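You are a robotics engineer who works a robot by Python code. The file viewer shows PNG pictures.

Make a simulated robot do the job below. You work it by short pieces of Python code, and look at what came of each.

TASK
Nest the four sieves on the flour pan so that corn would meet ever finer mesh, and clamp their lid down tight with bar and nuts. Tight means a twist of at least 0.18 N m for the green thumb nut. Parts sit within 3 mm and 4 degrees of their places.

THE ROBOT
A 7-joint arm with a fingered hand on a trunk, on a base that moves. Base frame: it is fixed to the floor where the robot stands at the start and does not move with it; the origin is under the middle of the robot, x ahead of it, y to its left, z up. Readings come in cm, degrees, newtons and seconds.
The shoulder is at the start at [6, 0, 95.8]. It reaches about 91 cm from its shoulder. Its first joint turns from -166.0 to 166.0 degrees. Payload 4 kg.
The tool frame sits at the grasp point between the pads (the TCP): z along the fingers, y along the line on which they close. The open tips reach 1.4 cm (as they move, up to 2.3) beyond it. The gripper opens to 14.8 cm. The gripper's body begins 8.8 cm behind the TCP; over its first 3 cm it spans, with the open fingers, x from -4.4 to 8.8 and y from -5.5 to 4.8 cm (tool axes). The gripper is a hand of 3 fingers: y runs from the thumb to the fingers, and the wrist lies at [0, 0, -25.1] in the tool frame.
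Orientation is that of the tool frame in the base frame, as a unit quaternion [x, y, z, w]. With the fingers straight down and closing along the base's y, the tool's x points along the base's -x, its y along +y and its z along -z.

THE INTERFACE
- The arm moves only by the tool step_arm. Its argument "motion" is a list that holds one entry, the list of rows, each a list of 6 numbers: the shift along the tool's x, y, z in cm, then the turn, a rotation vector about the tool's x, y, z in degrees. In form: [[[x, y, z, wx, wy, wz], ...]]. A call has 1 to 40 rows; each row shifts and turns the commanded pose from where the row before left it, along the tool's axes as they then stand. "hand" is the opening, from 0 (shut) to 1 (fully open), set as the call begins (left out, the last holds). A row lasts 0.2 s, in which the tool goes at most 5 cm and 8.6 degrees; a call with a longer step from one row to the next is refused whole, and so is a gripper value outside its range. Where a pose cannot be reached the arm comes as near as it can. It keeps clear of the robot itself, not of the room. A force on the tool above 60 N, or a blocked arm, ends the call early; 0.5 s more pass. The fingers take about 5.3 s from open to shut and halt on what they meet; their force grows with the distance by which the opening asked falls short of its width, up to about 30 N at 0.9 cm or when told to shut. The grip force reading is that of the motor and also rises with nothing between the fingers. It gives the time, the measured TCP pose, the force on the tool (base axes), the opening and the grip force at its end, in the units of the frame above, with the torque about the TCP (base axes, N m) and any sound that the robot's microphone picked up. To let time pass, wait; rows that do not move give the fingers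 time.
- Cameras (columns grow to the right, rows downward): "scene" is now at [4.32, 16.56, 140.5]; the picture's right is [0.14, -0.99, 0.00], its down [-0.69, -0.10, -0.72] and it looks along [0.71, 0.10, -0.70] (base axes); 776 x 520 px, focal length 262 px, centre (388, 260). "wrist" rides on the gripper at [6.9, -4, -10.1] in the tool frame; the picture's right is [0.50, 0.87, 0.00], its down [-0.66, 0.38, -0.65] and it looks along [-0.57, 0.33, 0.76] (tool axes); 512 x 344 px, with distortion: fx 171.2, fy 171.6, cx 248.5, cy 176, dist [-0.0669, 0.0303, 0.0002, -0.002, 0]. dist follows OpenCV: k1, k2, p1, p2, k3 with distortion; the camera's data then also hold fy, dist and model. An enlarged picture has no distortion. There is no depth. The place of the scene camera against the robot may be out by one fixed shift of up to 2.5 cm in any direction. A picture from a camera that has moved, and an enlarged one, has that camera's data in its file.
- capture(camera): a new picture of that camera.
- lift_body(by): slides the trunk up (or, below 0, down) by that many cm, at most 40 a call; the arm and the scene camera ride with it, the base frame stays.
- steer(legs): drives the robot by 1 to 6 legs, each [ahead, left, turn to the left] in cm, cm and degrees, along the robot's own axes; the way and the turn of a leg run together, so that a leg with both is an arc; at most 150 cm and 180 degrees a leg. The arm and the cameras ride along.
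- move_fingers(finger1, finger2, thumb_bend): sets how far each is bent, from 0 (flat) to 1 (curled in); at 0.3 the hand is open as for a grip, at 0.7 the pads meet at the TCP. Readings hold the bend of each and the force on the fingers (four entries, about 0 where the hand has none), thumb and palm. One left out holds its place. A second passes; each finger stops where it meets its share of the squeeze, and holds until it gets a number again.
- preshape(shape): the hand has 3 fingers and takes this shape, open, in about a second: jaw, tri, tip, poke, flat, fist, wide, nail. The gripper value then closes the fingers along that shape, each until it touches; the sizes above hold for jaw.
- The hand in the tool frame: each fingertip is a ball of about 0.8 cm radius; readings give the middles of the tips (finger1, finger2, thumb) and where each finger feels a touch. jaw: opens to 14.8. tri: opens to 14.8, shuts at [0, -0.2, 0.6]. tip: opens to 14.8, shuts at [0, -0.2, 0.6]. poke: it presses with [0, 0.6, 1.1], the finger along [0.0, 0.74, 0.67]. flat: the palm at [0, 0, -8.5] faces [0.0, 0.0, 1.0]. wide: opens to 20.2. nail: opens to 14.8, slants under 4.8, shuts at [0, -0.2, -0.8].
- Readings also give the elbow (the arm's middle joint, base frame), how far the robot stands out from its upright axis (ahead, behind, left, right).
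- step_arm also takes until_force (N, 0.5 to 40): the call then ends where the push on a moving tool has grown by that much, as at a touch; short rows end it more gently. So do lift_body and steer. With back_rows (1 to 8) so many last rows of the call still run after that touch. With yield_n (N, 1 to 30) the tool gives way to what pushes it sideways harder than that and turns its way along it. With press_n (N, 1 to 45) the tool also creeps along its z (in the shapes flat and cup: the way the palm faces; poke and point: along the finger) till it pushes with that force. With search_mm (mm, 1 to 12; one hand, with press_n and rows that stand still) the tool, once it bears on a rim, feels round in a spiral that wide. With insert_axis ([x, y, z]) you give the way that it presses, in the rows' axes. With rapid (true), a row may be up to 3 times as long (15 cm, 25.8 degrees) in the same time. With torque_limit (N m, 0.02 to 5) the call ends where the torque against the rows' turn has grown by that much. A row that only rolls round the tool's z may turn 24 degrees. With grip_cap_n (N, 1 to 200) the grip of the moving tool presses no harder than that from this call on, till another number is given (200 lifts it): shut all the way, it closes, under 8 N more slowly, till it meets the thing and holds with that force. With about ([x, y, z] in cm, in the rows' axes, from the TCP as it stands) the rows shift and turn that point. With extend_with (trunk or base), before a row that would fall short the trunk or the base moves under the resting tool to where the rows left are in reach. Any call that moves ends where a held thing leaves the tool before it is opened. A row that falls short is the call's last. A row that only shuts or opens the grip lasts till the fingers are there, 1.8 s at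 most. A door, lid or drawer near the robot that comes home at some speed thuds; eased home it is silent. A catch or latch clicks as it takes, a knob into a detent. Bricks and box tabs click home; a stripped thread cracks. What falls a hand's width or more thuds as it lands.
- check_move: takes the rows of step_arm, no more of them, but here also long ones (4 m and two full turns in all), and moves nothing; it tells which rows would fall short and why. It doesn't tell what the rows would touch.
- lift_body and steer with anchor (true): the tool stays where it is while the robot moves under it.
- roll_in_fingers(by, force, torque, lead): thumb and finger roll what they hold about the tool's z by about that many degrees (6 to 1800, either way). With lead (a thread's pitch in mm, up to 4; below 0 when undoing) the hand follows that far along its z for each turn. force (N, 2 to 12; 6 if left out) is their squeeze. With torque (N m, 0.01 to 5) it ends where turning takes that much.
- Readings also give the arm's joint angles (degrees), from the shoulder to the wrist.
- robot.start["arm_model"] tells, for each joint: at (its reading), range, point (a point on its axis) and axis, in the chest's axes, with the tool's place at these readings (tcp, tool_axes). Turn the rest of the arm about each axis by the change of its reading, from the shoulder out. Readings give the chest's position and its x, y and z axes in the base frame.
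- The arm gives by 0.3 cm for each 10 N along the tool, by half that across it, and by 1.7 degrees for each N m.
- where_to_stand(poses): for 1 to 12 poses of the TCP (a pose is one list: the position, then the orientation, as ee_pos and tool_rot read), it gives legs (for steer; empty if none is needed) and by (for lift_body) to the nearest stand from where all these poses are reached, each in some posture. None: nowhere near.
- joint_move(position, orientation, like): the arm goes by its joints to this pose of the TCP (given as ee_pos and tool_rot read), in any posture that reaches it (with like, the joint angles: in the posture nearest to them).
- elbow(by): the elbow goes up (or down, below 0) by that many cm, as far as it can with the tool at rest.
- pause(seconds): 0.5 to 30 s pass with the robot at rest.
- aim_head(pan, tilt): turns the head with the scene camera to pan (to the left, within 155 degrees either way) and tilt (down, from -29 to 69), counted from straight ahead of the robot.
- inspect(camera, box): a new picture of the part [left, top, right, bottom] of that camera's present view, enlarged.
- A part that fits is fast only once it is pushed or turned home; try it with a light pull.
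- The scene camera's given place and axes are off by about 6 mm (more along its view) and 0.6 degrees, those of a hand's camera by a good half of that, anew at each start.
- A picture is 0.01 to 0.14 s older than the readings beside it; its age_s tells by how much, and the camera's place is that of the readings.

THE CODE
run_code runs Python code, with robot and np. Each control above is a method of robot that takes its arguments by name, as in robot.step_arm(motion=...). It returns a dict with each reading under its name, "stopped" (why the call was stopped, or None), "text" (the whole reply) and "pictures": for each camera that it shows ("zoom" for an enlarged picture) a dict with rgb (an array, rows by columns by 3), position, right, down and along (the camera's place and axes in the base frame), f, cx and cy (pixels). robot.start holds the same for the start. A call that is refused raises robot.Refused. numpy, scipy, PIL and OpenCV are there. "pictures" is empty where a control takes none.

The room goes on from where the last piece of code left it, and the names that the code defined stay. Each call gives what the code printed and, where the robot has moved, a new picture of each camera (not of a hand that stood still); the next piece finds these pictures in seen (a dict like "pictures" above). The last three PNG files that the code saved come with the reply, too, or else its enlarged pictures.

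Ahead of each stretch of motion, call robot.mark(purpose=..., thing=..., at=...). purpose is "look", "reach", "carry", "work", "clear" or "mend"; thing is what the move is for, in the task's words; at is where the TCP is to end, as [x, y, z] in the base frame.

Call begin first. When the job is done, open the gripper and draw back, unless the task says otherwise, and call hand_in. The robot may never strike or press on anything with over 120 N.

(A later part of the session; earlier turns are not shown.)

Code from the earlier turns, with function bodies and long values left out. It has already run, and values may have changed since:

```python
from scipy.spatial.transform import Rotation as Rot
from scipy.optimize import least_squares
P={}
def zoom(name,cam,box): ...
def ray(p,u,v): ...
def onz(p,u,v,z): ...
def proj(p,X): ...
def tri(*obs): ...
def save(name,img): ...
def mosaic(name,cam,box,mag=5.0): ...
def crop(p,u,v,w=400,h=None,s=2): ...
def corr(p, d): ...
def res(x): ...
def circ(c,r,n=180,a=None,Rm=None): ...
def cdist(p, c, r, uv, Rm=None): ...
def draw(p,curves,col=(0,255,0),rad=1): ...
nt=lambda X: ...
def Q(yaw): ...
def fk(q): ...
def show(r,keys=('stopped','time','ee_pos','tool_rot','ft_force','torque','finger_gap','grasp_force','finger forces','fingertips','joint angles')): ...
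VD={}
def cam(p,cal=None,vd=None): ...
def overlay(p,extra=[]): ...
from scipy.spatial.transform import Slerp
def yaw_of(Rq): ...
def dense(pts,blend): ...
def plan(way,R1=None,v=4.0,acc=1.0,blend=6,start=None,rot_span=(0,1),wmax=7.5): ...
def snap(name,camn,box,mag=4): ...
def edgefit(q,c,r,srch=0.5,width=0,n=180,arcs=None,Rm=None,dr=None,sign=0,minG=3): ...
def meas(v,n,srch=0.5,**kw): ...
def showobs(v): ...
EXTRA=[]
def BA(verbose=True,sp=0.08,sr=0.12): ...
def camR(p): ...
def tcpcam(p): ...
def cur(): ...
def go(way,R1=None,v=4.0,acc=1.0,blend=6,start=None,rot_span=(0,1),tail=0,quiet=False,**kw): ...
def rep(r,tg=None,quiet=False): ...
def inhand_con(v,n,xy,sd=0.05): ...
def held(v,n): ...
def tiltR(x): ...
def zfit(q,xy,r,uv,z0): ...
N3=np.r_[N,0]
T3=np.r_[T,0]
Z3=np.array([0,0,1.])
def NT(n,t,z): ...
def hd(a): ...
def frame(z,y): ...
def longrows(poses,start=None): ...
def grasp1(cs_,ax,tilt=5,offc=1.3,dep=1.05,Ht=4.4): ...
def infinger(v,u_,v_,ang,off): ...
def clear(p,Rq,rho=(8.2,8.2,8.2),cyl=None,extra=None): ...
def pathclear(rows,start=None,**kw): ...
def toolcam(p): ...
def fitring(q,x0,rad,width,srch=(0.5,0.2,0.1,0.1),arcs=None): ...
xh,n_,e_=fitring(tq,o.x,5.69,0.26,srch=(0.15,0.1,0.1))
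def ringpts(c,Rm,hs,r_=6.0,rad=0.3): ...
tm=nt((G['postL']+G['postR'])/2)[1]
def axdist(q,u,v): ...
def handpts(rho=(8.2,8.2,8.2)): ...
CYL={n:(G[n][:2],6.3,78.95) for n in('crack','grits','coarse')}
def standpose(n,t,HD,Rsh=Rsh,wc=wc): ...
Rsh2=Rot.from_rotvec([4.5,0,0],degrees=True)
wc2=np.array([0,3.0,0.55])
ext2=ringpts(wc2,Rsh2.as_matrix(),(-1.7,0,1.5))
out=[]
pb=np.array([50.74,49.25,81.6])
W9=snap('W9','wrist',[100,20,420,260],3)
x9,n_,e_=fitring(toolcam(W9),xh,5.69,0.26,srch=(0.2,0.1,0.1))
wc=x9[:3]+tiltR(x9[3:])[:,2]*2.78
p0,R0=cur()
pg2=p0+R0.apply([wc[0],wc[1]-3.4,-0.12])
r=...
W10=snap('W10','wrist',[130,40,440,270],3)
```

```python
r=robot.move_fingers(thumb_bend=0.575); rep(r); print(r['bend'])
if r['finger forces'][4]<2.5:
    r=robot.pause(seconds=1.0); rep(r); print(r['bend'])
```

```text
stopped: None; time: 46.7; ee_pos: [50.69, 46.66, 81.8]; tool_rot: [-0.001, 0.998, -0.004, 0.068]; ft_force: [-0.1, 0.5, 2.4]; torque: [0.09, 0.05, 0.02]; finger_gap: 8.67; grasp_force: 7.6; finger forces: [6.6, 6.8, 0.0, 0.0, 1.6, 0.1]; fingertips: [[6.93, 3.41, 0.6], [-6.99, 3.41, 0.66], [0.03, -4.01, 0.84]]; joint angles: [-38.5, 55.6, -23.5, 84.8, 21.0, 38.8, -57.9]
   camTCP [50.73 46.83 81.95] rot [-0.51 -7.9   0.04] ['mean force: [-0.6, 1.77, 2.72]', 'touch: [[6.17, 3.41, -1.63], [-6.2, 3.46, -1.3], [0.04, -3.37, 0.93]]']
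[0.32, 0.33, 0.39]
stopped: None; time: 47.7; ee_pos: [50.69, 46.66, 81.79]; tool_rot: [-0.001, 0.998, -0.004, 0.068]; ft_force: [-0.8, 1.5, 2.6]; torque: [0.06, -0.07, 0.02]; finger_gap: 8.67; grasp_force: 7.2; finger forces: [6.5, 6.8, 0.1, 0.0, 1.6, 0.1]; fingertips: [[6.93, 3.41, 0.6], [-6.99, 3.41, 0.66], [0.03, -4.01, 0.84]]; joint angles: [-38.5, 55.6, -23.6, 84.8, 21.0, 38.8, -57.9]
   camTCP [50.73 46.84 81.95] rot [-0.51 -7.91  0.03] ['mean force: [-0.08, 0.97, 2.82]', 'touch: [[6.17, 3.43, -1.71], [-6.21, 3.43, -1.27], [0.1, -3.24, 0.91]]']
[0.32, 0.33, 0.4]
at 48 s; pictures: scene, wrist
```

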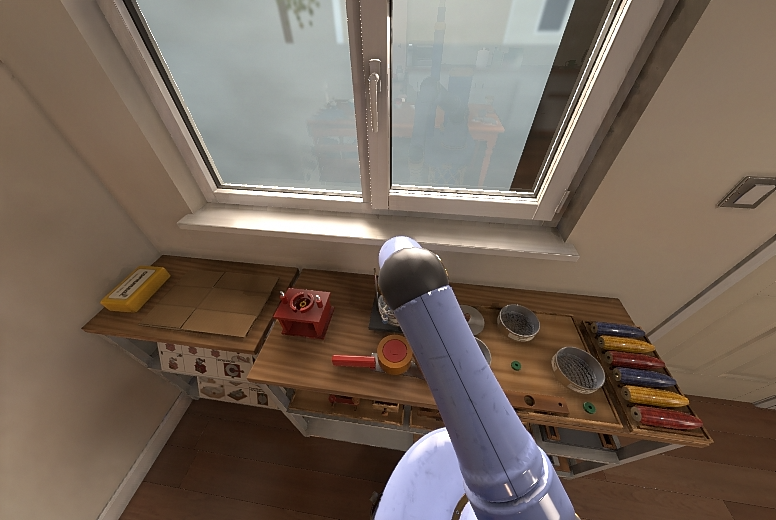

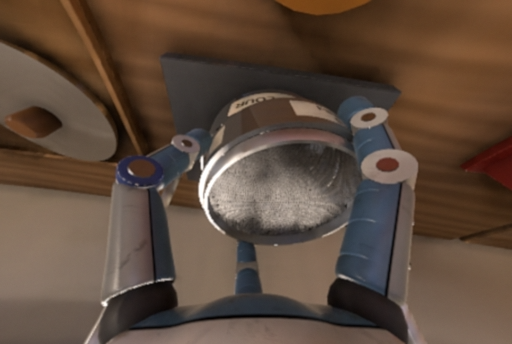

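```python
r=robot.step_arm(motion=[[[0]*6]],grip_cap_n=20); rep(r)
if r['finger forces'][0]<8.5:
    r=robot.move_fingers(finger1=0.6,finger2=0.6); rep(r); print(r['bend'])
W10=snap('W10','wrist',[130,40,440,270],3)
x10,n_,e_=fitring(toolcam(W10),[0,3.3,-2.15,4,1],5.69,0.26,srch=(0.3,0.1,0.1)); print(x10,n_,e_)
p0,R0=cur()
r=go([p0+[0.25,-0.1,1.0],p0+[0.6,-0.5,2.4]],v=0.6,acc=0.3,blend=1)
W11=snap('W11','wrist',[130,40,440,270],3)
x11,n_,e_=fitring(toolcam(W11),x10,5.69,0.26,srch=(0.3,0.1,0.1)); print(x11,n_,e_)
save('o1',np.hstack([W10['rgb'],draw(toolcam(W11),[circ(x11[:3],5.69,90,Rm=tiltR(x11[3:]))])]))
```

```text
stopped: None; time: 48.0; ee_pos: [50.69, 46.66, 81.79]; tool_rot: [-0.001, 0.998, -0.004, 0.068]; ft_force: [-0.1, 1.1, 3.6]; torque: [0.09, 0.03, 0.02]; finger_gap: 8.67; grasp_force: 8.1; finger forces: [6.6, 6.8, 0.0, 0.0, 1.6, 0.0]; fingertips: [[6.93, 3.41, 0.6], [-6.99, 3.41, 0.66], [0.03, -4.01, 0.84]]; joint angles: [-38.5, 55.6, -23.6, 84.8, 21.0, 38.8, -57.9]
   camTCP [50.73 46.84 81.95] rot [-0.51 -7.91  0.03] ['mean force: [-0.3, 1.67, 2.35]', 'touch: [[6.24, 3.41, -1.77], [-6.24, 3.42, -1.34], [0.1, -3.32, 0.89]]']
stopped: None; time: 48.9; ee_pos: [50.73, 46.69, 81.85]; tool_rot: [-0.001, 0.998, -0.007, 0.069]; ft_force: [0.0, -1.3, 0.3]; torque: [0.03, 0.01, 0.02]; finger_gap: 8.59; grasp_force: 7.1; finger forces: [5.9, 5.8, 0.0, 0.0, 1.6, 0.0]; fingertips: [[6.82, 3.49, 0.5], [-6.99, 3.52, 0.55], [0.0, -3.87, 0.87]]; joint angles: [-38.5, 55.7, -23.6, 84.8, 21.0, 38.8, -57.8]
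   camTCP [50.69 46.62 81.8 ] rot [-0.6  -7.9   0.03] ['mean force: [-0.45, -0.48, 1.85]', 'touch: [[6.04, 3.57, -1.78], [-6.26, 3.56, -1.42], [0.12, -3.18, 0.88]]']
[0.33, 0.33, 0.4]
[ 0.16  3.32 -2.23  3.26  1.05] 79 0.4138523281848774
stopped: None; time: 50.4; ee_pos: [51.32, 46.18, 84.42]; tool_rot: [-0.001, 0.998, -0.007, 0.069]; ft_force: [-0.1, -0.4, -1.6]; torque: [-0.01, -0.01, 0.0]; finger_gap: 8.58; grasp_force: 6.3; finger forces: [5.7, 5.6, 0.0, 0.0, 1.7, 0.0]; fingertips: [[6.82, 3.49, 0.5], [-6.88, 3.65, 0.55], [0.0, -3.87, 0.87]]; joint angles: [-38.2, 53.0, -24.3, 84.9, 19.7, 41.3, -58.0]
   camTCP [51.36 46.17 84.24] rot [-0.83 -7.95  0.06] err ee [0.03 0.06 0.22] err cam [0.07 0.05 0.04] ['touch: [[6.12, 3.43, -1.81], [-6.21, 3.61, -1.43], [0.12, -3.28, 0.95]]']
[ 0.17  3.08 -2.26  2.41  1.32] 98 0.4053261042911181
at 50 s; pictures: scene, wrist, o1.png
```

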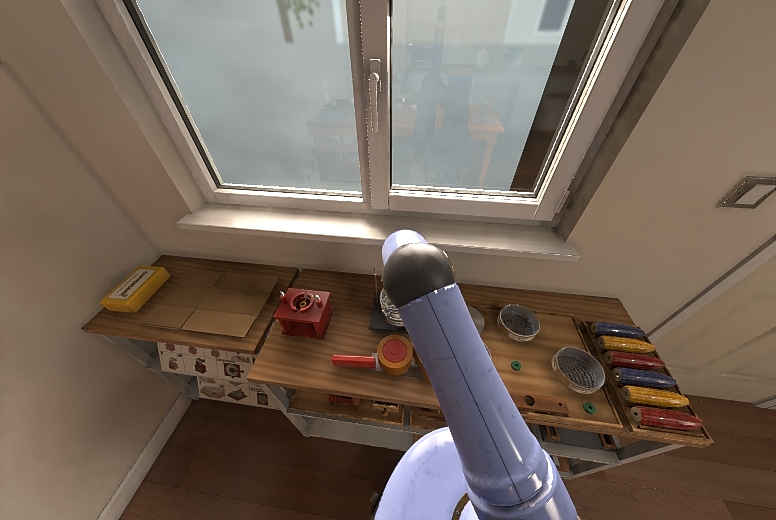

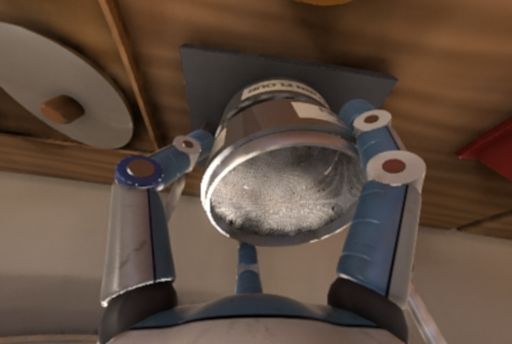

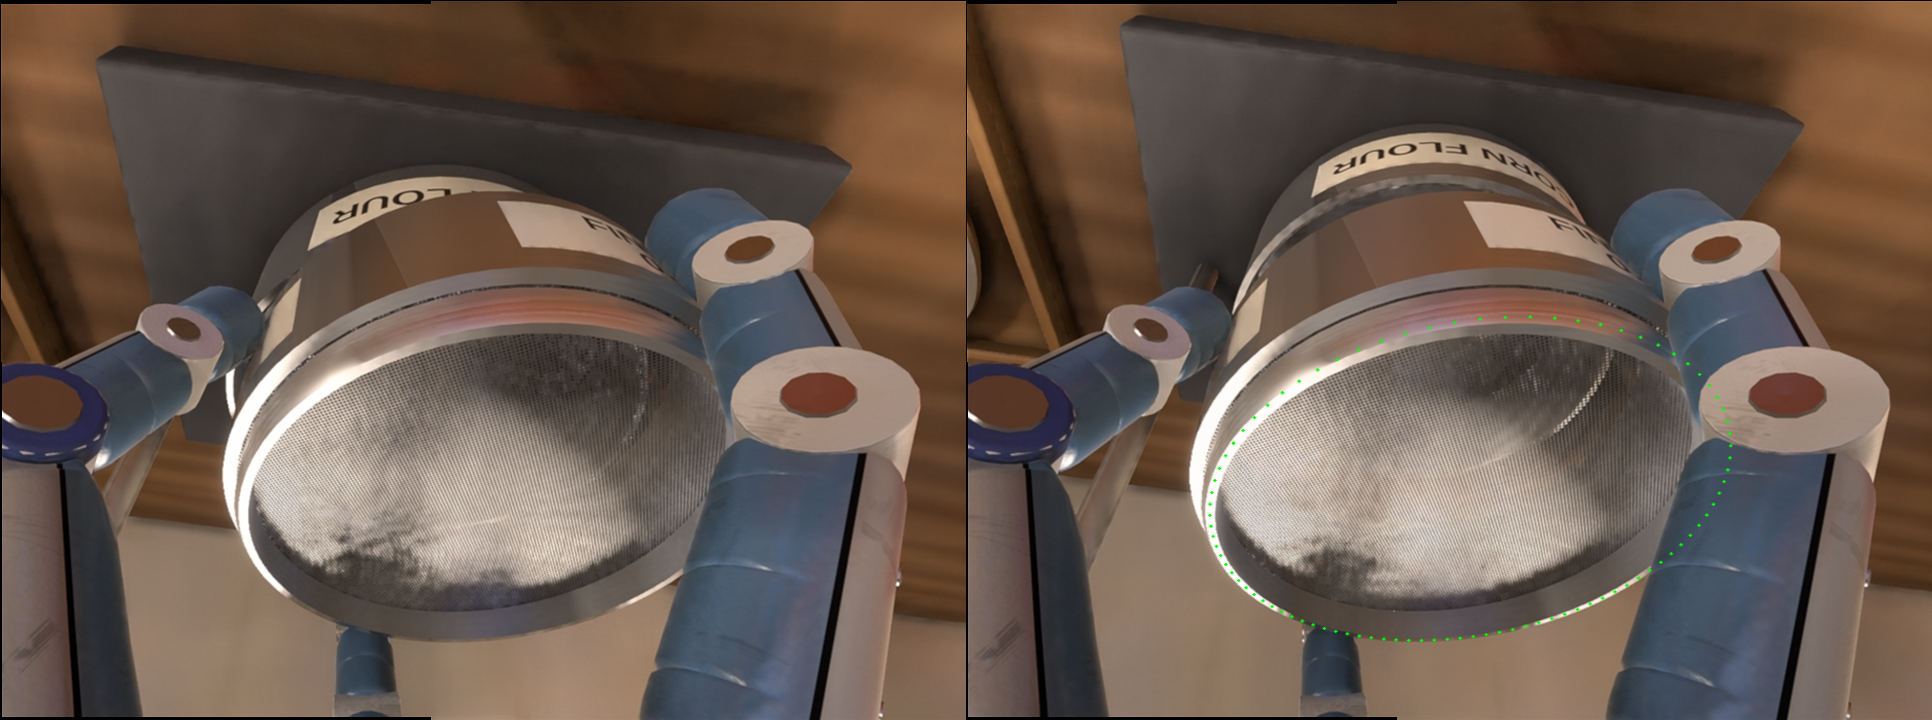

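```python
def checkhold(name,x0,rad=5.69,w=0.26,box=[130,40,440,270],srch=(0.12,0.08),arcs=None):
    p=snap(name,'wrist',box,3); x,n_,e_=fitring(toolcam(p),x0,rad,w,srch=srch,arcs=arcs); print('   in hand',x,n_,round(e_,2)); return x
ARC=[(75,345)]
x11,n_,e_=fitring(toolcam(W11),x10,5.69,0.26,srch=(0.08,0.08),arcs=ARC); print(x11,n_,e_)
xh=x11; ext=ringpts(xh[:3],tiltR(xh[3:]),(1.0,2.7,4.3))
p0,R0=cur(); wc=xh[:3]+tiltR(xh[3:])[:,2]*2.78; cw=p0+R0.apply(wc); print('wall centre',wc,nt(cw),cw[2]); dv=p0-cw
way=[NT(65.5,tm,84.6)+dv,NT(61.5,tm-0.1,85.6)+dv]
print(pathclear(plan(way,v=1.2,acc=0.3,blend=2),rho=(7.7,7.7,4),extra=ext))
r=go(way,v=1.2,acc=0.3,blend=2,until_force=5)
x12=checkhold('W12',xh,arcs=ARC)
save('o1',np.hstack([draw(toolcam(P[v]),[circ(x[:3],5.69,90,Rm=tiltR(x[3:]))]) for v,x in(('W11',x11),('W12',x12))]))
```

```text
[-0.02  3.4  -2.11  2.91  1.24] 87 0.4290787475817408
wall centre [0.04 3.26 0.66] [66.63 25.39] 83.52749404978687
{'postL': 0.8, 'postR': 1.5}
stopped: None; time: 53.2; ee_pos: [46.81, 43.73, 86.42]; tool_rot: [-0.001, 0.998, -0.007, 0.07]; ft_force: [0.1, -0.2, -2.5]; torque: [-0.1, -0.03, -0.01]; finger_gap: 8.58; grasp_force: 6.8; finger forces: [5.7, 5.4, 0.1, 0.0, 1.6, 0.1]; fingertips: [[6.82, 3.49, 0.5], [-6.88, 3.65, 0.55], [0.0, -3.87, 0.87]]; joint angles: [-42.2, 44.5, -25.0, 98.1, 18.3, 36.6, -57.1]
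   camTCP [46.94 43.66 86.31] rot [-0.84 -7.96  0.04] err ee [-0.02  0.03  0.11] err cam [ 0.11 -0.04 -0.  ] ['touch: [[6.08, 3.44, -1.79], [-6.15, 3.65, -1.37], [0.08, -3.14, 0.86]]']
   in hand [-0.04  3.14 -2.18  2.1   1.78] 119 0.34
at 53 s; pictures: scene, wrist, o1.png
```

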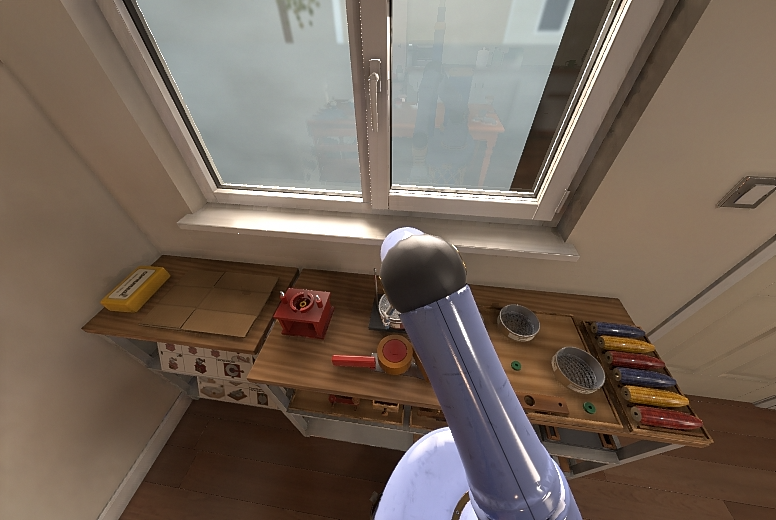

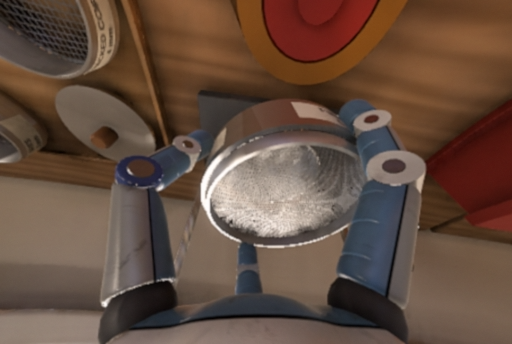

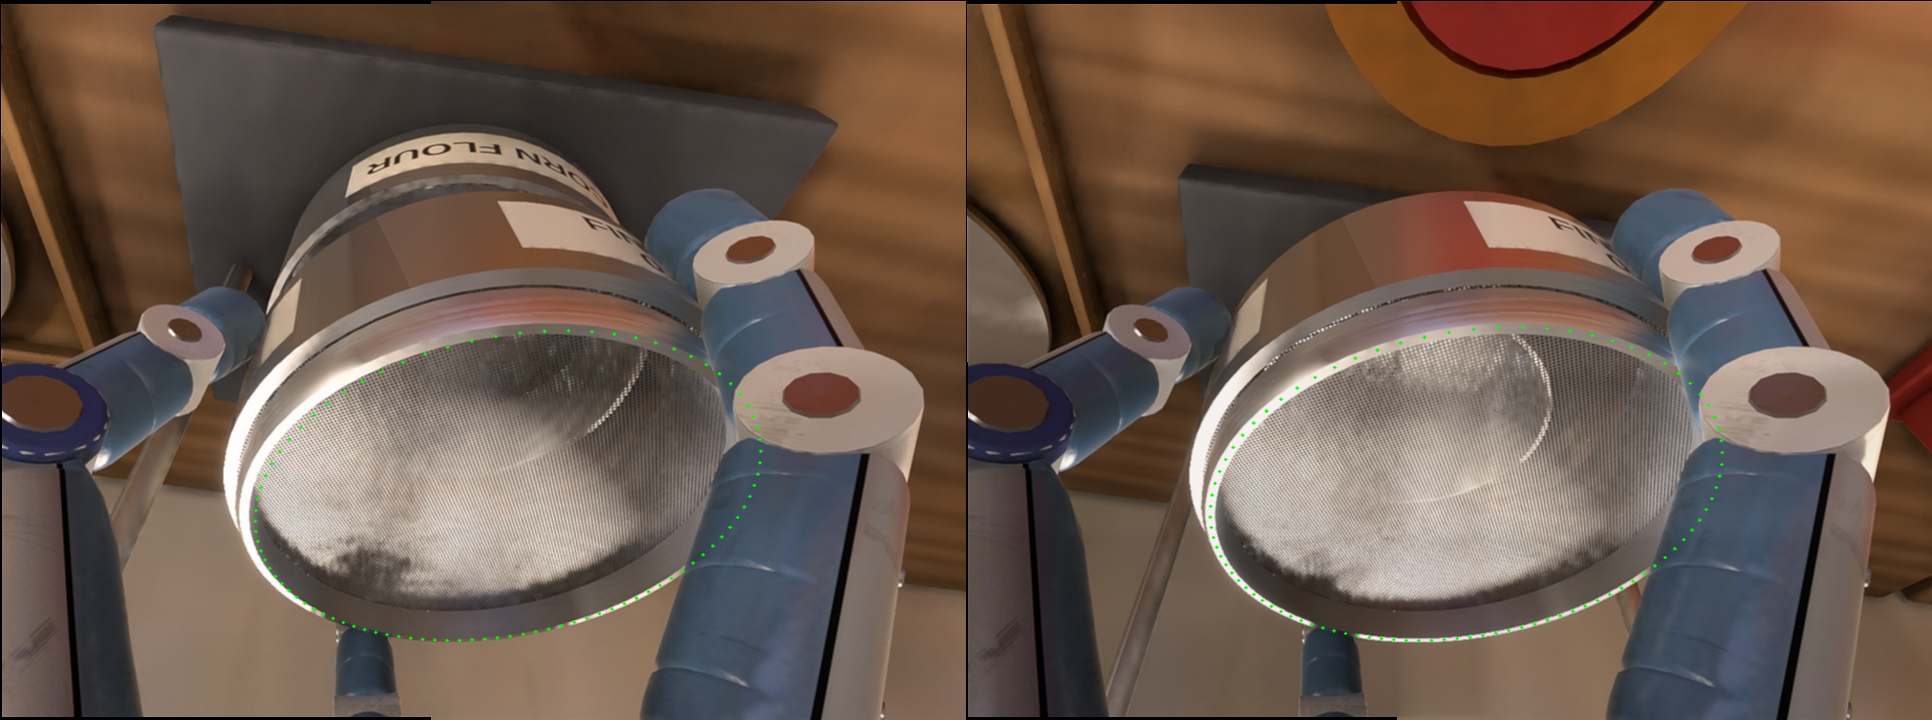

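```python
xh=x12; Rsh=Rot.from_matrix(tiltR(xh[3:])); wc=xh[:3]+Rsh.apply([0,0,2.78]); ext=ringpts(xh[:3],tiltR(xh[3:]),(1.0,2.7,4.3))
CYL['tape']=(np.array([36.87,42.58]),5.5,79.2); CYL['nose']=(np.array([36.45,30.41]),2,79.2)
out=[]
for HD in(60,65,70,75):
    for n in(50.5,51,51.5):
        for t in(-19,-18.5,-18,-17.5):
            p_,R_=standpose(n,t,HD,Rsh,wc); c=clear(p_,R_,rho=(9,9,6),cyl=CYL,extra=ext); out.append((min(c.values()),HD,n,t,{k:v for k,v in c.items() if v<1.8}))
for o_ in sorted(out,key=lambda x:-x[0])[:5]: print(o_)
_,HD,sn,st_,_=max(out,key=lambda x:x[0])
pst,Rst=standpose(sn,st_,HD,Rsh,wc)
p0,R0=cur()
Rmid=Slerp([0,1],Rot.concatenate([R0,Rst]))(0.55)
way=[p0-N3*6-T3*3+Z3*1.5,NT(52,-8,91.5)]
rows=plan(way,Rmid,v=2.0,acc=0.35,blend=4,rot_span=(0.25,1),wmax=4); print(len(rows),{k:v for k,v in pathclear(rows,rho=(7.7,7.7,4),extra=ext,cyl=CYL).items() if v<4})
print(robot.check_move(motion=[rows])['text'])
robot.mark(purpose='mend',thing='fallen fine meal sieve: stand it on edge',at=[float(x) for x in pst])
r=robot.step_arm(motion=[rows]); rep(r,way[-1]); print(r['elbow'])
x13=checkhold('W13',xh,arcs=ARC)
save('o1',np.hstack([draw(toolcam(P[v]),[circ(xh[:3],5.69,90,Rm=tiltR(xh[3:]))]) for v in('W12','W13')]))
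```

```text
(1.1, 60, 51, -17.5, {'crack': 1.3, 'grits': 1.2, 'coarse': 1.1, 'nutA': 1.7, 'bar5': 1.7, 'bar6': 1.7})
(1.1, 65, 51, -18, {'crack': 1.2, 'grits': 1.3, 'coarse': 1.1, 'bar6': 1.5})
(1.1, 70, 51, -18.5, {'crack': 1.1, 'grits': 1.3, 'coarse': 1.1, 'bar6': 1.6, 'bar7': 1.6})
(1.0, 65, 51, -17.5, {'crack': 1.0, 'grits': 1.2, 'coarse': 1.6, 'bar6': 1.6})
(1.0, 70, 50.5, -18.5, {'crack': 1.0, 'coarse': 1.0, 'bar5': 1.7, 'bar6': 1.2, 'bar7': 1.2})
22 {'postR': 2.8, 'postL': 3.4}
every row is in reach
fingertips at the last pose, as now bent (base frame): [[44.1, 15.1, 88.2], [57.9, 14.8, 88.7], [50.6, 9.7, 93.7]]
stopped: None; time: 58.0; ee_pos: [50.88, 12.97, 91.28]; tool_rot: [0.019, 0.911, -0.411, 0.016]; ft_force: [0.1, 0.4, -2.4]; torque: [-0.02, -0.01, -0.01]; finger_gap: 8.59; grasp_force: 6.0; finger forces: [5.9, 5.5, 0.1, 0.0, 1.3, 0.1]; fingertips: [[6.83, 3.59, 0.51], [-6.88, 3.65, 0.55], [0.06, -3.83, 0.82]]; joint angles: [-41.2, 55.0, -46.8, 102.9, -8.1, 56.4, -57.1]
   camTCP [50.86 13.06 91.33] rot [-48.58  -1.83  -2.25] err ee [-0.11  0.01 -0.22] err cam [-0.13  0.1  -0.17] ['touch: [[6.19, 3.47, -1.75], [-6.23, 3.55, -1.41], [0.08, -3.27, 0.83]]']
[25.27, 33.1, 127.97]
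   in hand [-0.11  3.19 -2.16  2.01  1.96] 116 0.29
at 58 s; pictures: scene, wrist, o1.png
```

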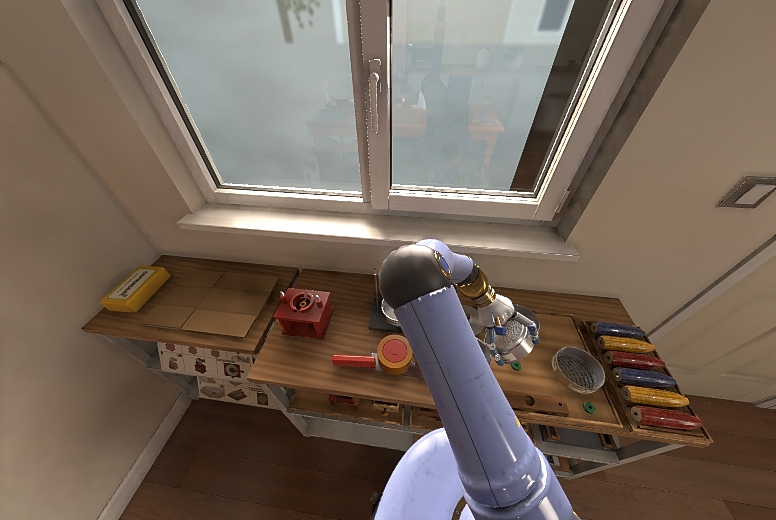

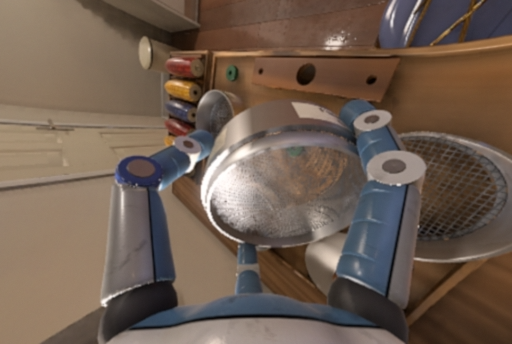

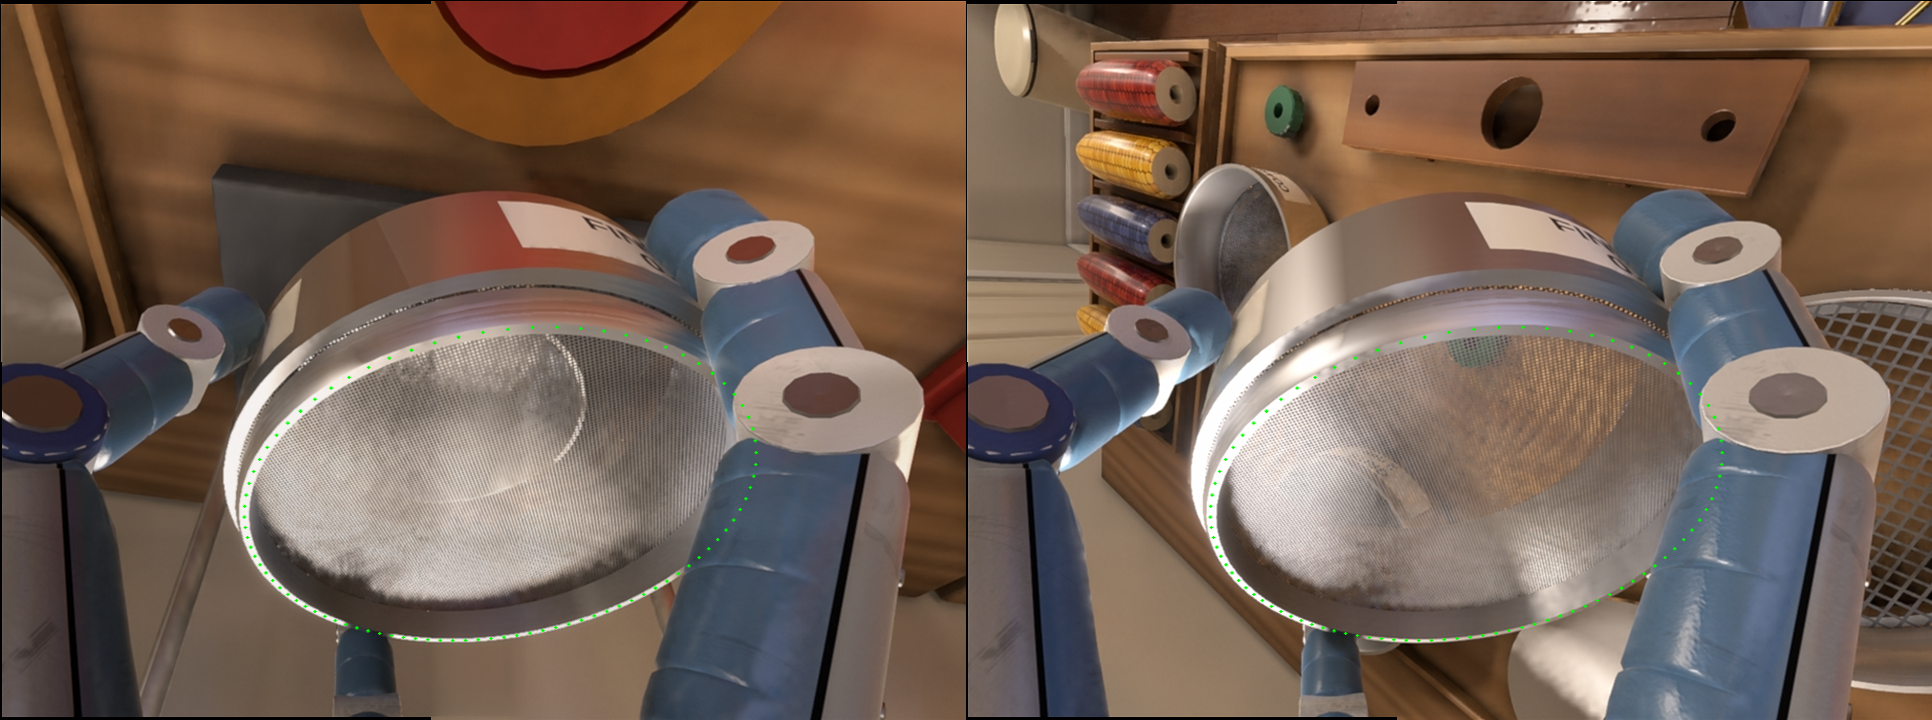

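```python
xh=x13; Rsh=Rot.from_matrix(tiltR(xh[3:])); wc=xh[:3]+Rsh.apply([0,0,2.78]); ext=ringpts(xh[:3],tiltR(xh[3:]),(1.0,2.7,4.3))
HD=65; pst,Rst=standpose(51,-18,HD,Rsh,wc)
way=[pst+Z3*6,pst+Z3*1.3]
rows=plan(way,Rst,v=1.4,acc=0.3,blend=4,rot_span=(0,0.8),wmax=4); print(len(rows),{k:v for k,v in pathclear(rows,rho=(7.7,7.7,4),extra=ext,cyl=CYL).items() if v<2.5})
print(robot.check_move(motion=[rows])['text'])
r=robot.step_arm(motion=[rows]); rep(r,way[-1]); print(r['elbow'])
x14=checkhold('W14',xh,arcs=ARC)
S14=snap('S14','scene',[470,310,599,396],6); s14=cam(S14,vd=VD['S1'])
p0,R0=cur(); Rw=R0*Rot.from_matrix(tiltR(x14[3:])); c0=p0+R0.apply(x14[:3]); print('axis',Rw.apply([0,0,1]),'centre',c0+Rw.apply([0,0,2.78]))
save('o1',draw(crop(s14,388,260,776,520,2),[circ(c0+Rw.apply([0,0,h]),r_,90,Rm=Rw.as_matrix()) for h,r_ in((0,5.69),(4.55,6.28))]))
```

```text
17 {'crack': 2.3, 'grits': 2.4, 'coarse': 1.2, 'nutA': 2.3, 'bar6': 2.3}
every row is in reach
fingertips at the last pose, as now bent (base frame): [[46.9, 3.4, 81.5], [60.7, 3.3, 81.5], [53.8, 2.8, 88.9]]
stopped: None; time: 61.7; ee_pos: [53.83, 3.69, 85.03]; tool_rot: [0.002, 0.721, -0.693, -0.002]; ft_force: [0.6, 0.3, -2.4]; torque: [-0.02, 0.0, -0.01]; finger_gap: 8.65; grasp_force: 5.9; finger forces: [5.7, 5.6, 0.0, 0.0, 1.1, 0.0]; fingertips: [[6.83, 3.59, 0.51], [-6.88, 3.65, 0.55], [0.06, -3.83, 0.82]]; joint angles: [-35.5, 92.5, -49.3, 82.5, -17.5, 70.6, -47.3]
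   camTCP [53.95  3.72 85.01] rot [-87.78   0.13  -0.02] err ee [-0.13 -0.18 -0.05] err cam [-0.01 -0.15 -0.06] ['touch: [[6.09, 3.58, -1.83], [-6.16, 3.58, -1.26], [0.07, -3.1, 0.89]]']
[29.85, 35.63, 106.71]
   in hand [-0.12  3.19 -2.17  1.74  1.99] 117 0.32
axis [-0.04 -1.   -0.01] centre [53.97  3.24 81.89]
at 62 s; pictures: scene, wrist, o1.png
```

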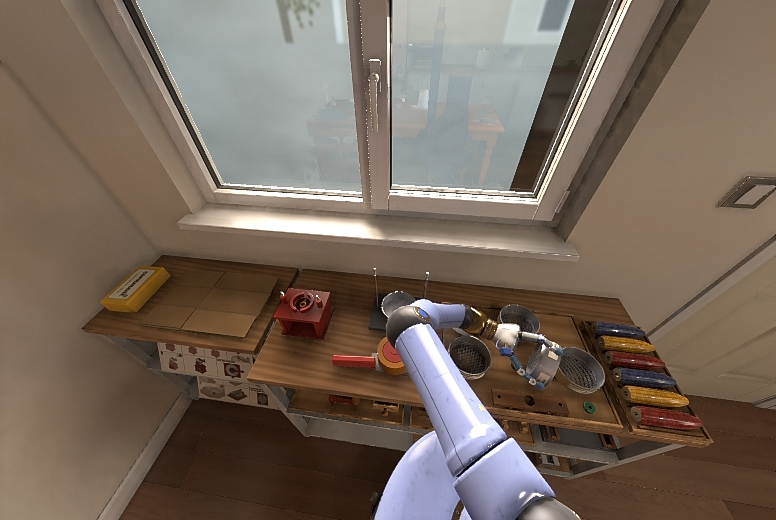

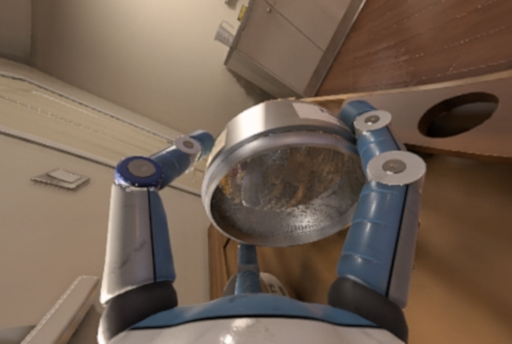

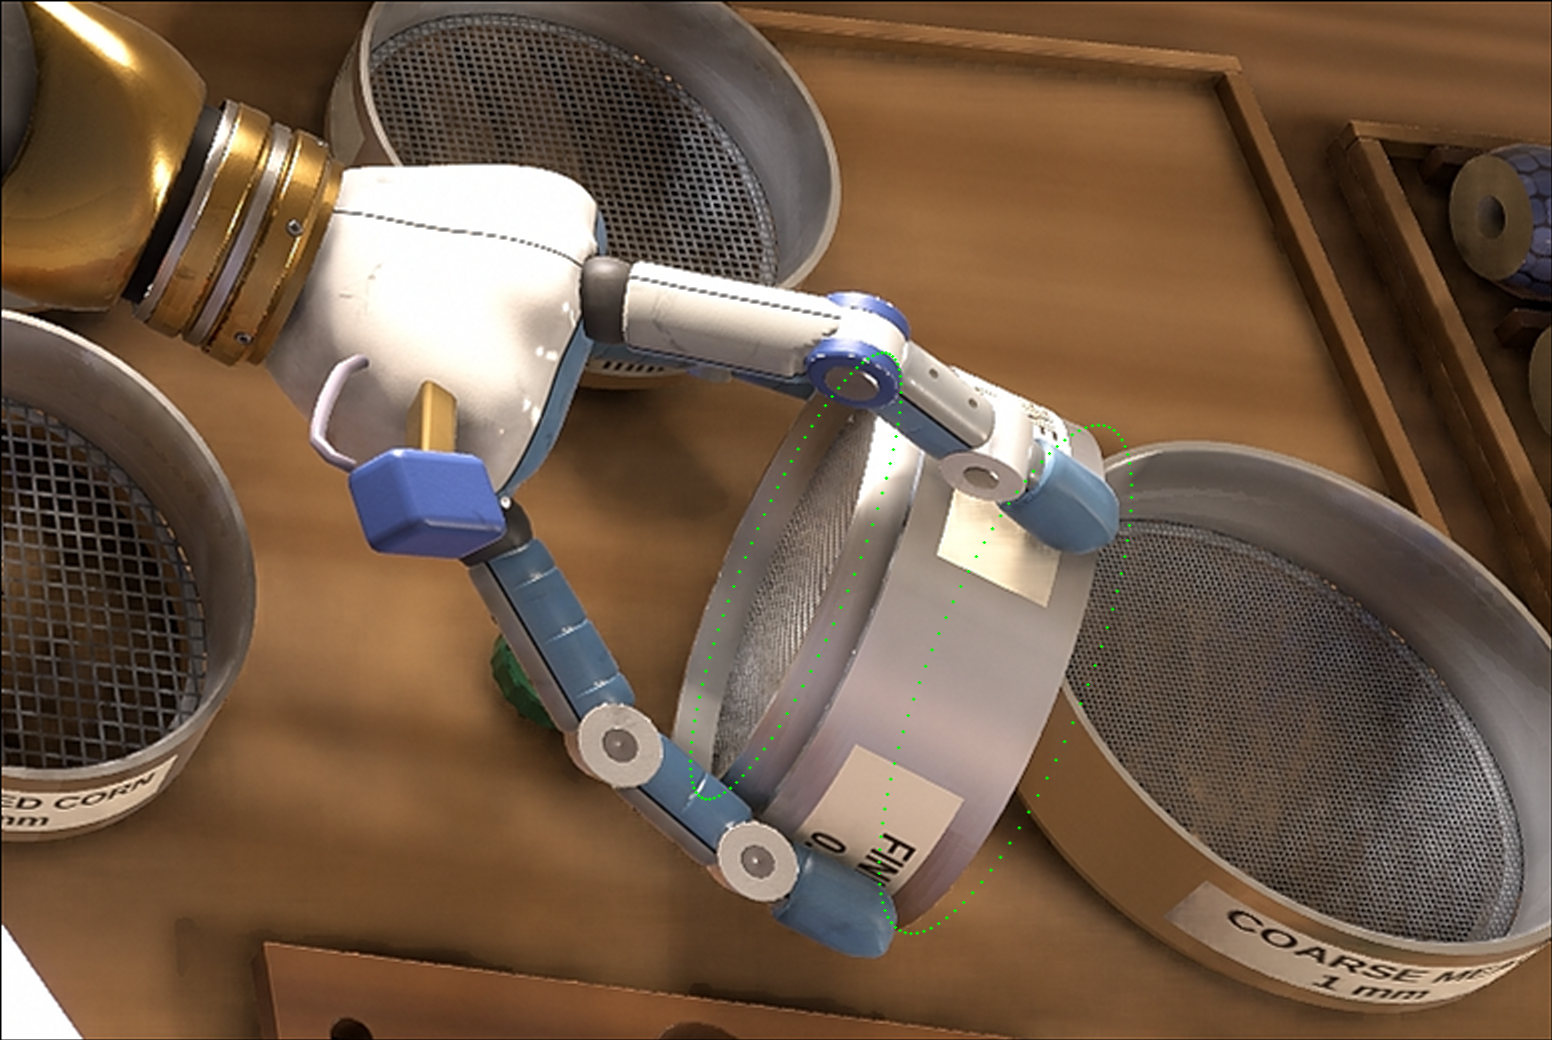

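```python
def fitring_w(qs,c0,R0_,rad,width,srch=(0.5,0.2,0.1),extra=None):
    x=np.r_[c0,0,0.]
    for s_ in srch:
        ob=[(q,edgefit(q,x[:3],rad,s_,width,Rm=R0_@tiltR(x[3:]))) for q in qs]
        o=least_squares(lambda y:np.concatenate([cdist(q,y[:3],rad,a,R0_@tiltR(y[3:])) for q,a in ob]+[(y-x)/[1,1,1,5,5]]),x,loss='cauchy',f_scale=0.7); x=o.x
    return x[:3],R0_@tiltR(x[3:]),[len(a) for q,a in ob],np.sqrt(np.mean(o.fun**2))
sc=crop(s14,388,260,776,520,2); Rm=Rw.as_matrix()
rim=np.array([(1103,462),(1093,570),(1066,665),(1022,770),(975,855),(930,905)],float)
sho=np.array([(918,480),(897,560),(857,652),(815,733),(775,800)],float)
sko=np.array([(805,405),(757,490),(712,595),(682,690)],float)
def rs(y):
    R_=Rm@tiltR(y[3:]); c=y[:3]
    return np.r_[cdist(sc,c+R_[:,2]*4.55,6.28,rim,R_),cdist(sc,c+R_[:,2]*1.0,6.28,sho,R_),cdist(sc,c,5.83,sko,R_),(c-c0)/0.15]
o=least_squares(rs,np.r_[c0,0,0]); print(o.x[:3]-c0,o.x[3:],(Rm@tiltR(o.x[3:]))[:,2]*100,o.fun)
r=go([p0+[0,0,-1.6]],v=0.12,acc=0.12,until_force=2.0)
```

```text
[-0.11  0.41 -0.16] [0.7  0.33] [ -4.2  -99.91   0.41] [-1.06 -0.21  0.85  1.13  2.33 -1.54 -1.29  2.15 -0.78 -2.25  0.02 -0.29  0.17  0.07 -0.34 -0.75  2.71 -1.06]
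stopped: stopped in row 10: the force on the tool changed by as much as was asked; the commanded pose now lies on the row's line, as far along as the tool got; time: 64.3; ee_pos: [53.82, 3.76, 84.23]; tool_rot: [0.001, 0.722, -0.692, -0.001]; ft_force: [-0.8, 0.5, -0.9]; torque: [-0.02, -0.01, -0.02]; finger_gap: 8.63; grasp_force: 6.7; finger forces: [5.8, 5.7, 0.1, 0.0, 1.2, 0.0]; fingertips: [[6.83, 3.59, 0.51], [-6.88, 3.65, 0.55], [0.06, -3.83, 0.82]]; joint angles: [-35.1, 93.5, -48.7, 81.5, -17.3, 70.8, -46.8]
   camTCP [53.96  3.67 84.18] rot [-87.73   0.16   0.  ] err ee [-0.13  0.04  0.82] err cam [ 0.02 -0.05  0.77] ['touch: [[6.09, 3.49, -1.84], [-6.18, 3.54, -1.4], [0.14, -3.27, 0.91]]']
at 64 s; pictures: scene, wrist
```

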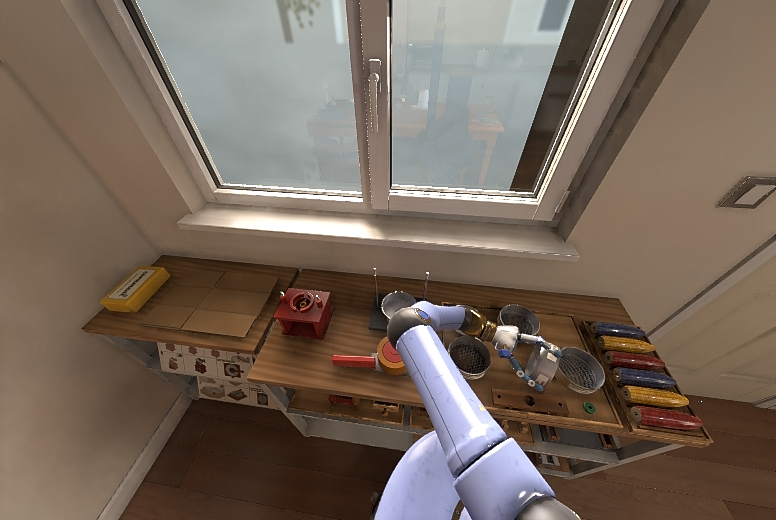

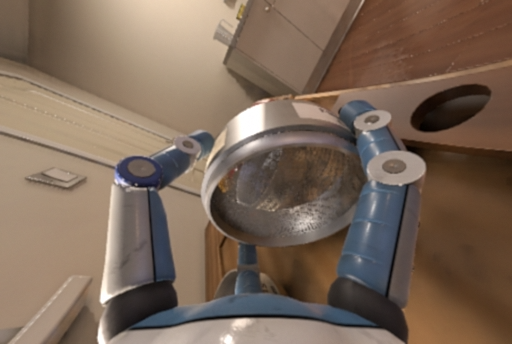

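```python
def meanF(r): return np.array(r['mean force'])
r=robot.pause(seconds=0.6); rep(r)
if meanF(r)[2]<-0.7:
    r=go([cur()[0]+[0,0,-0.1]],v=0.1,acc=0.1,tail=3)
if meanF(r)[2]>-0.7:
    r=robot.move_fingers(finger1=0.245,finger2=0.245,thumb_bend=0.36); rep(r); print(r['bend'])
    S15=snap('S15','scene',[470,310,599,396],6); save('o1',crop(S15,388,260,776,520,1.6)['rgb'])
```

```text
stopped: None; time: 64.9; ee_pos: [53.82, 3.76, 84.24]; tool_rot: [0.001, 0.722, -0.692, -0.001]; ft_force: [-0.2, 0.1, -2.3]; torque: [-0.02, 0.02, -0.01]; finger_gap: 8.63; grasp_force: 6.7; finger forces: [5.8, 5.7, 0.0, 0.1, 1.2, 0.1]; fingertips: [[6.83, 3.59, 0.51], [-6.85, 3.59, 0.52], [0.06, -3.83, 0.82]]; joint angles: [-35.1, 93.6, -48.7, 81.5, -17.3, 70.8, -46.8]
   camTCP [53.96  3.68 84.19] rot [-87.75   0.16   0.  ] ['mean force: [0.19, -0.47, -1.83]', 'touch: [[6.18, 3.49, -1.79], [-6.16, 3.56, -1.38], [0.12, -3.24, 0.89]]']
stopped: None; time: 66.0; ee_pos: [53.83, 3.78, 84.21]; tool_rot: [0.001, 0.721, -0.693, -0.001]; ft_force: [-0.6, 0.3, -1.1]; torque: [0.0, 0.02, 0.03]; finger_gap: 8.63; grasp_force: 6.6; finger forces: [5.6, 5.6, 0.0, 0.0, 1.6, 0.0]; fingertips: [[6.83, 3.59, 0.51], [-6.85, 3.59, 0.52], [0.06, -3.83, 0.82]]; joint angles: [-35.0, 93.6, -48.7, 81.4, -17.3, 70.9, -46.8]
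   camTCP [53.96  3.7  84.17] rot [-87.76   0.17   0.01] err ee [-0.13  0.1   0.12] err cam [-0.    0.02  0.07] ['mean force: [0.02, 0.24, -0.1]', 'touch: [[6.16, 3.46, -1.82], [-6.2, 3.64, -1.34], [0.12, -3.28, 0.86]]']
stopped: None; time: 67.2; ee_pos: [53.82, 3.79, 84.19]; tool_rot: [0.001, 0.722, -0.692, -0.001]; ft_force: [0.5, -0.7, -0.2]; torque: [0.01, -0.01, 0.0]; finger_gap: 12.25; grasp_force: 0.4; finger forces: [0.2, 0.1, 0.0, 0.1, 0.1, 0.0]; fingertips: [[7.65, 4.45, 0.27], [-7.8, 4.33, 0.29], [0.04, -6.89, 0.71]]; joint angles: [-35.0, 93.6, -48.7, 81.3, -17.3, 70.9, -46.8]
   camTCP [53.96  3.72 84.15] rot [-87.71   0.17   0.  ] ['mean force: [0.11, 0.19, -0.14]']
[0.24, 0.23, 0.34]
at 67 s; pictures: scene, wrist, o1.png
```

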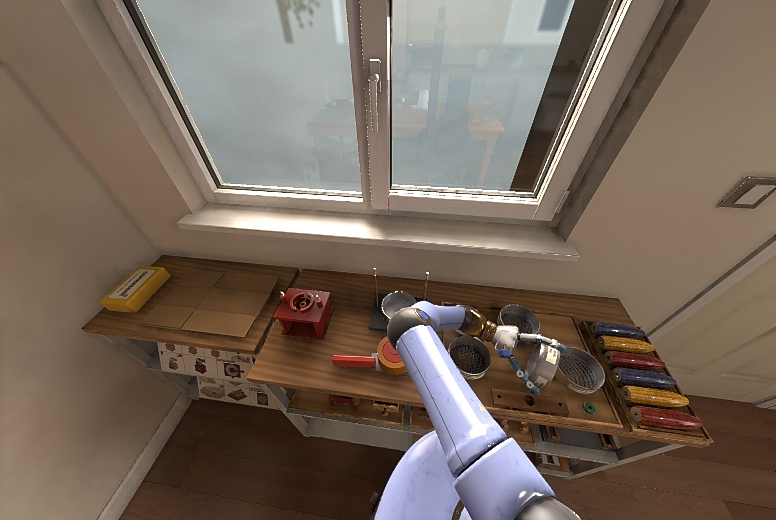

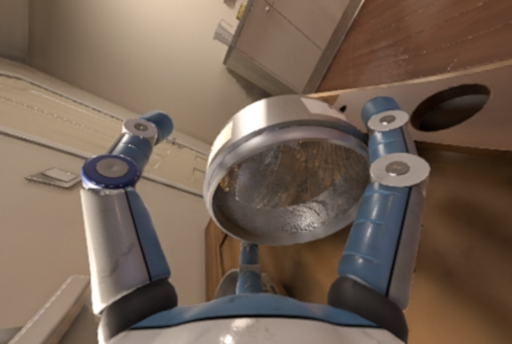

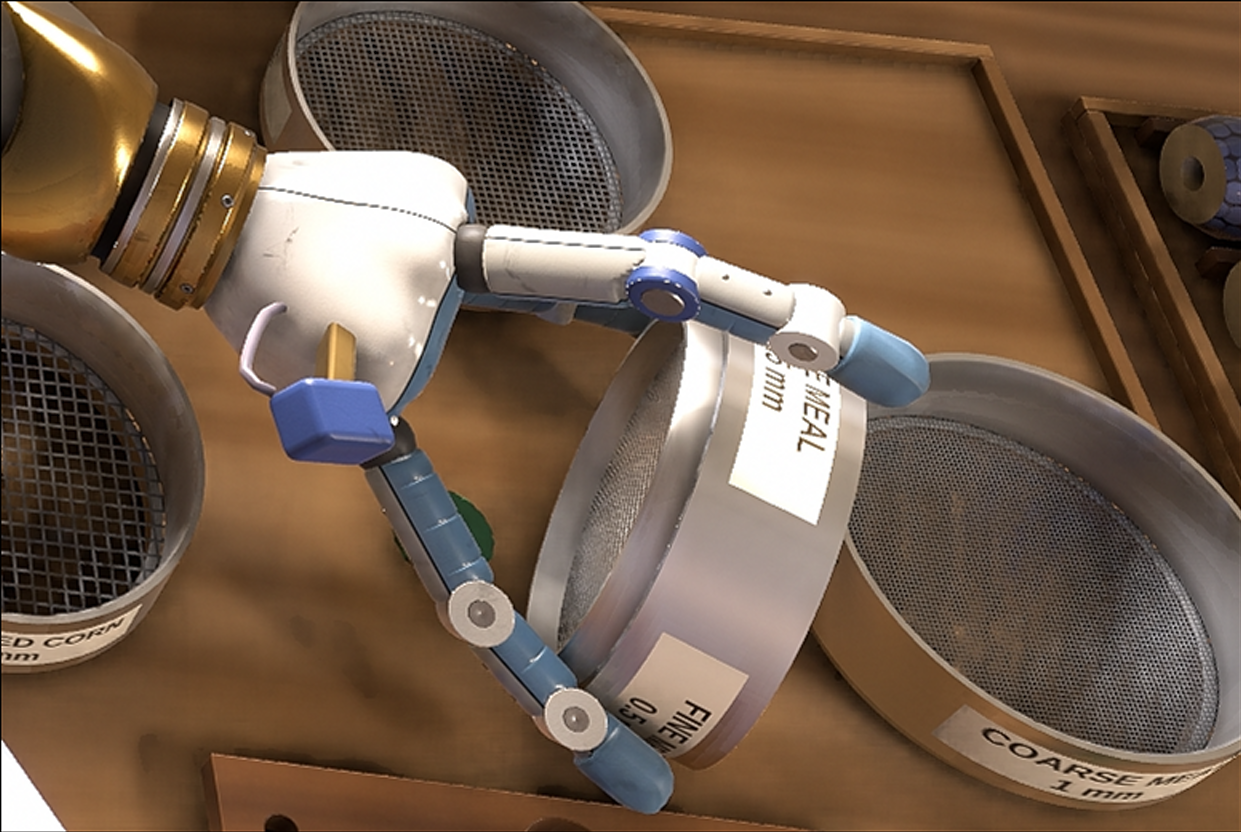

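```python
EXTRA.append(lambda g,cal,vd:(g['coarse'][2]-79.32)/0.06)
BA()
W15=snap('W15','wrist',[130,40,440,270],3)
x15,n_,e_=fitring(toolcam(W15),[0.45,3.15,-2.55,1.7,2],5.69,0.26,srch=(0.3,0.12,0.08),arcs=ARC); print(x15,n_,e_)
p0,R0=cur(); Rw=(R0*Rot.from_matrix(tiltR(x15[3:]))).as_matrix(); c0=p0+R0.apply(x15[:3]); print('axis',Rw[:,2]*100,'centre',c0+Rw[:,2]*2.78)
S15=snap('S15','scene',[470,310,599,396],6); s15=cam(S15,vd=VD['S1'])
cs=[circ(c0+Rw[:,2]*h,r_,90,Rm=Rw) for h,r_ in((0,5.69),(4.55,6.28))]
save('o1',draw(crop(s15,388,260,776,520,1.6),cs)); save('o2',draw(cam(W15),cs))
```

```text
cost 118.6 odo [-0.17  0.15 -0.14]
scene [-0.69 -0.09  1.48  0.22 -0.27  0.33  0.21] +- [0.13 0.11 0.16 0.09 0.11 0.1  0.14]
wrist [-0.17 -0.23 -0.16  0.23  0.08  0.11  0.22] +- [0.03 0.06 0.07 0.07 0.07 0.08 0.14]
S0 [-0.25  0.21  0.06  0.03  0.01 -0.14]
S1 [ 0.13 -0.11  0.01  0.02 -0.06 -0.16]
W0 [-0.1   0.1   0.03  0.09 -0.11 -0.15]
W1 [-0.08  0.07  0.01  0.11  0.05 -0.03]
W2 [ 0.01  0.04 -0.04 -0.04  0.02 -0.02]
W3 [-0.    0.    0.07 -0.09  0.1  -0.03]
W4 [ 0.02  0.02  0.04 -0.04 -0.05  0.03]
W5 [-0.07 -0.03 -0.12 -0.09 -0.06 -0.  ]
fine [72.09 -1.2  79.28  6.14] +- [0.06 0.06 0.06]
grits [67.38 12.12 79.29  6.13] +- [0.06 0.05 0.06]
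coarse [59.58 -6.06 79.29  6.13] +- [0.06 0.06 0.06]
crack [47.3  22.61 79.29  6.14] +- [0.06 0.05 0.06]
lid [60.85 27.68 75.99  6.26] +- [0.06 0.06 0.06]
pan [52.05 49.24 79.66  6.15] +- [0.08 0.06 0.07]
nutA [52.8   9.2  76.3   0.42] +- [0.06 0.05 0.06]
nutB [ 50.74 -10.29  76.3    0.43] +- [0.07 0.06 0.06]
barL [40.83 11.57 76.78  0.48] +- [0.06 0.06 0.06]
barR [47.14 -3.13 76.78  0.48] +- [0.06 0.06 0.06]
barC [43.98  4.23 76.78  1.39] +- [0.06 0.06 0.06]
postL [48.75 56.56 97.12  0.4 ] +- [0.08 0.08 0.07]
postR [55.27 41.9  97.12  0.4 ] +- [0.08 0.06 0.07]
fine_h [72.16 -1.12 79.32  6.14] +- [0.06 0.06 0.06]
stFL [41.23 55.31 75.51  0.1 ] +- [0.08 0.08 0.08]
stFR [49.29 37.12 75.51  0.1 ] +- [0.07 0.06 0.08]
bad {('W5', 'pan'): np.float64(1.0), ('S0', 'postL'): np.float64(1.1), ('S0', 'postR'): np.float64(0.9), ('S1', 'postL'): np.float64(1.2), ('W4', 'postL'): np.float64(1.0), ('W5', 'stFL'): np.float64(1.1), ('S1', 'stFL'): np.float64(1.6), ('S0', 'stFL'): np.float64(1.4), ('S0', 'stFR'): np.float64(2.1)}
[ 0.22  3.2  -2.46  2.1   1.94] 117 0.3426394042454377
axis [ -3.58 -99.94  -0.32] centre [53.64  3.52 81.04]
at 67 s; pictures: o1.png, o2.png
```

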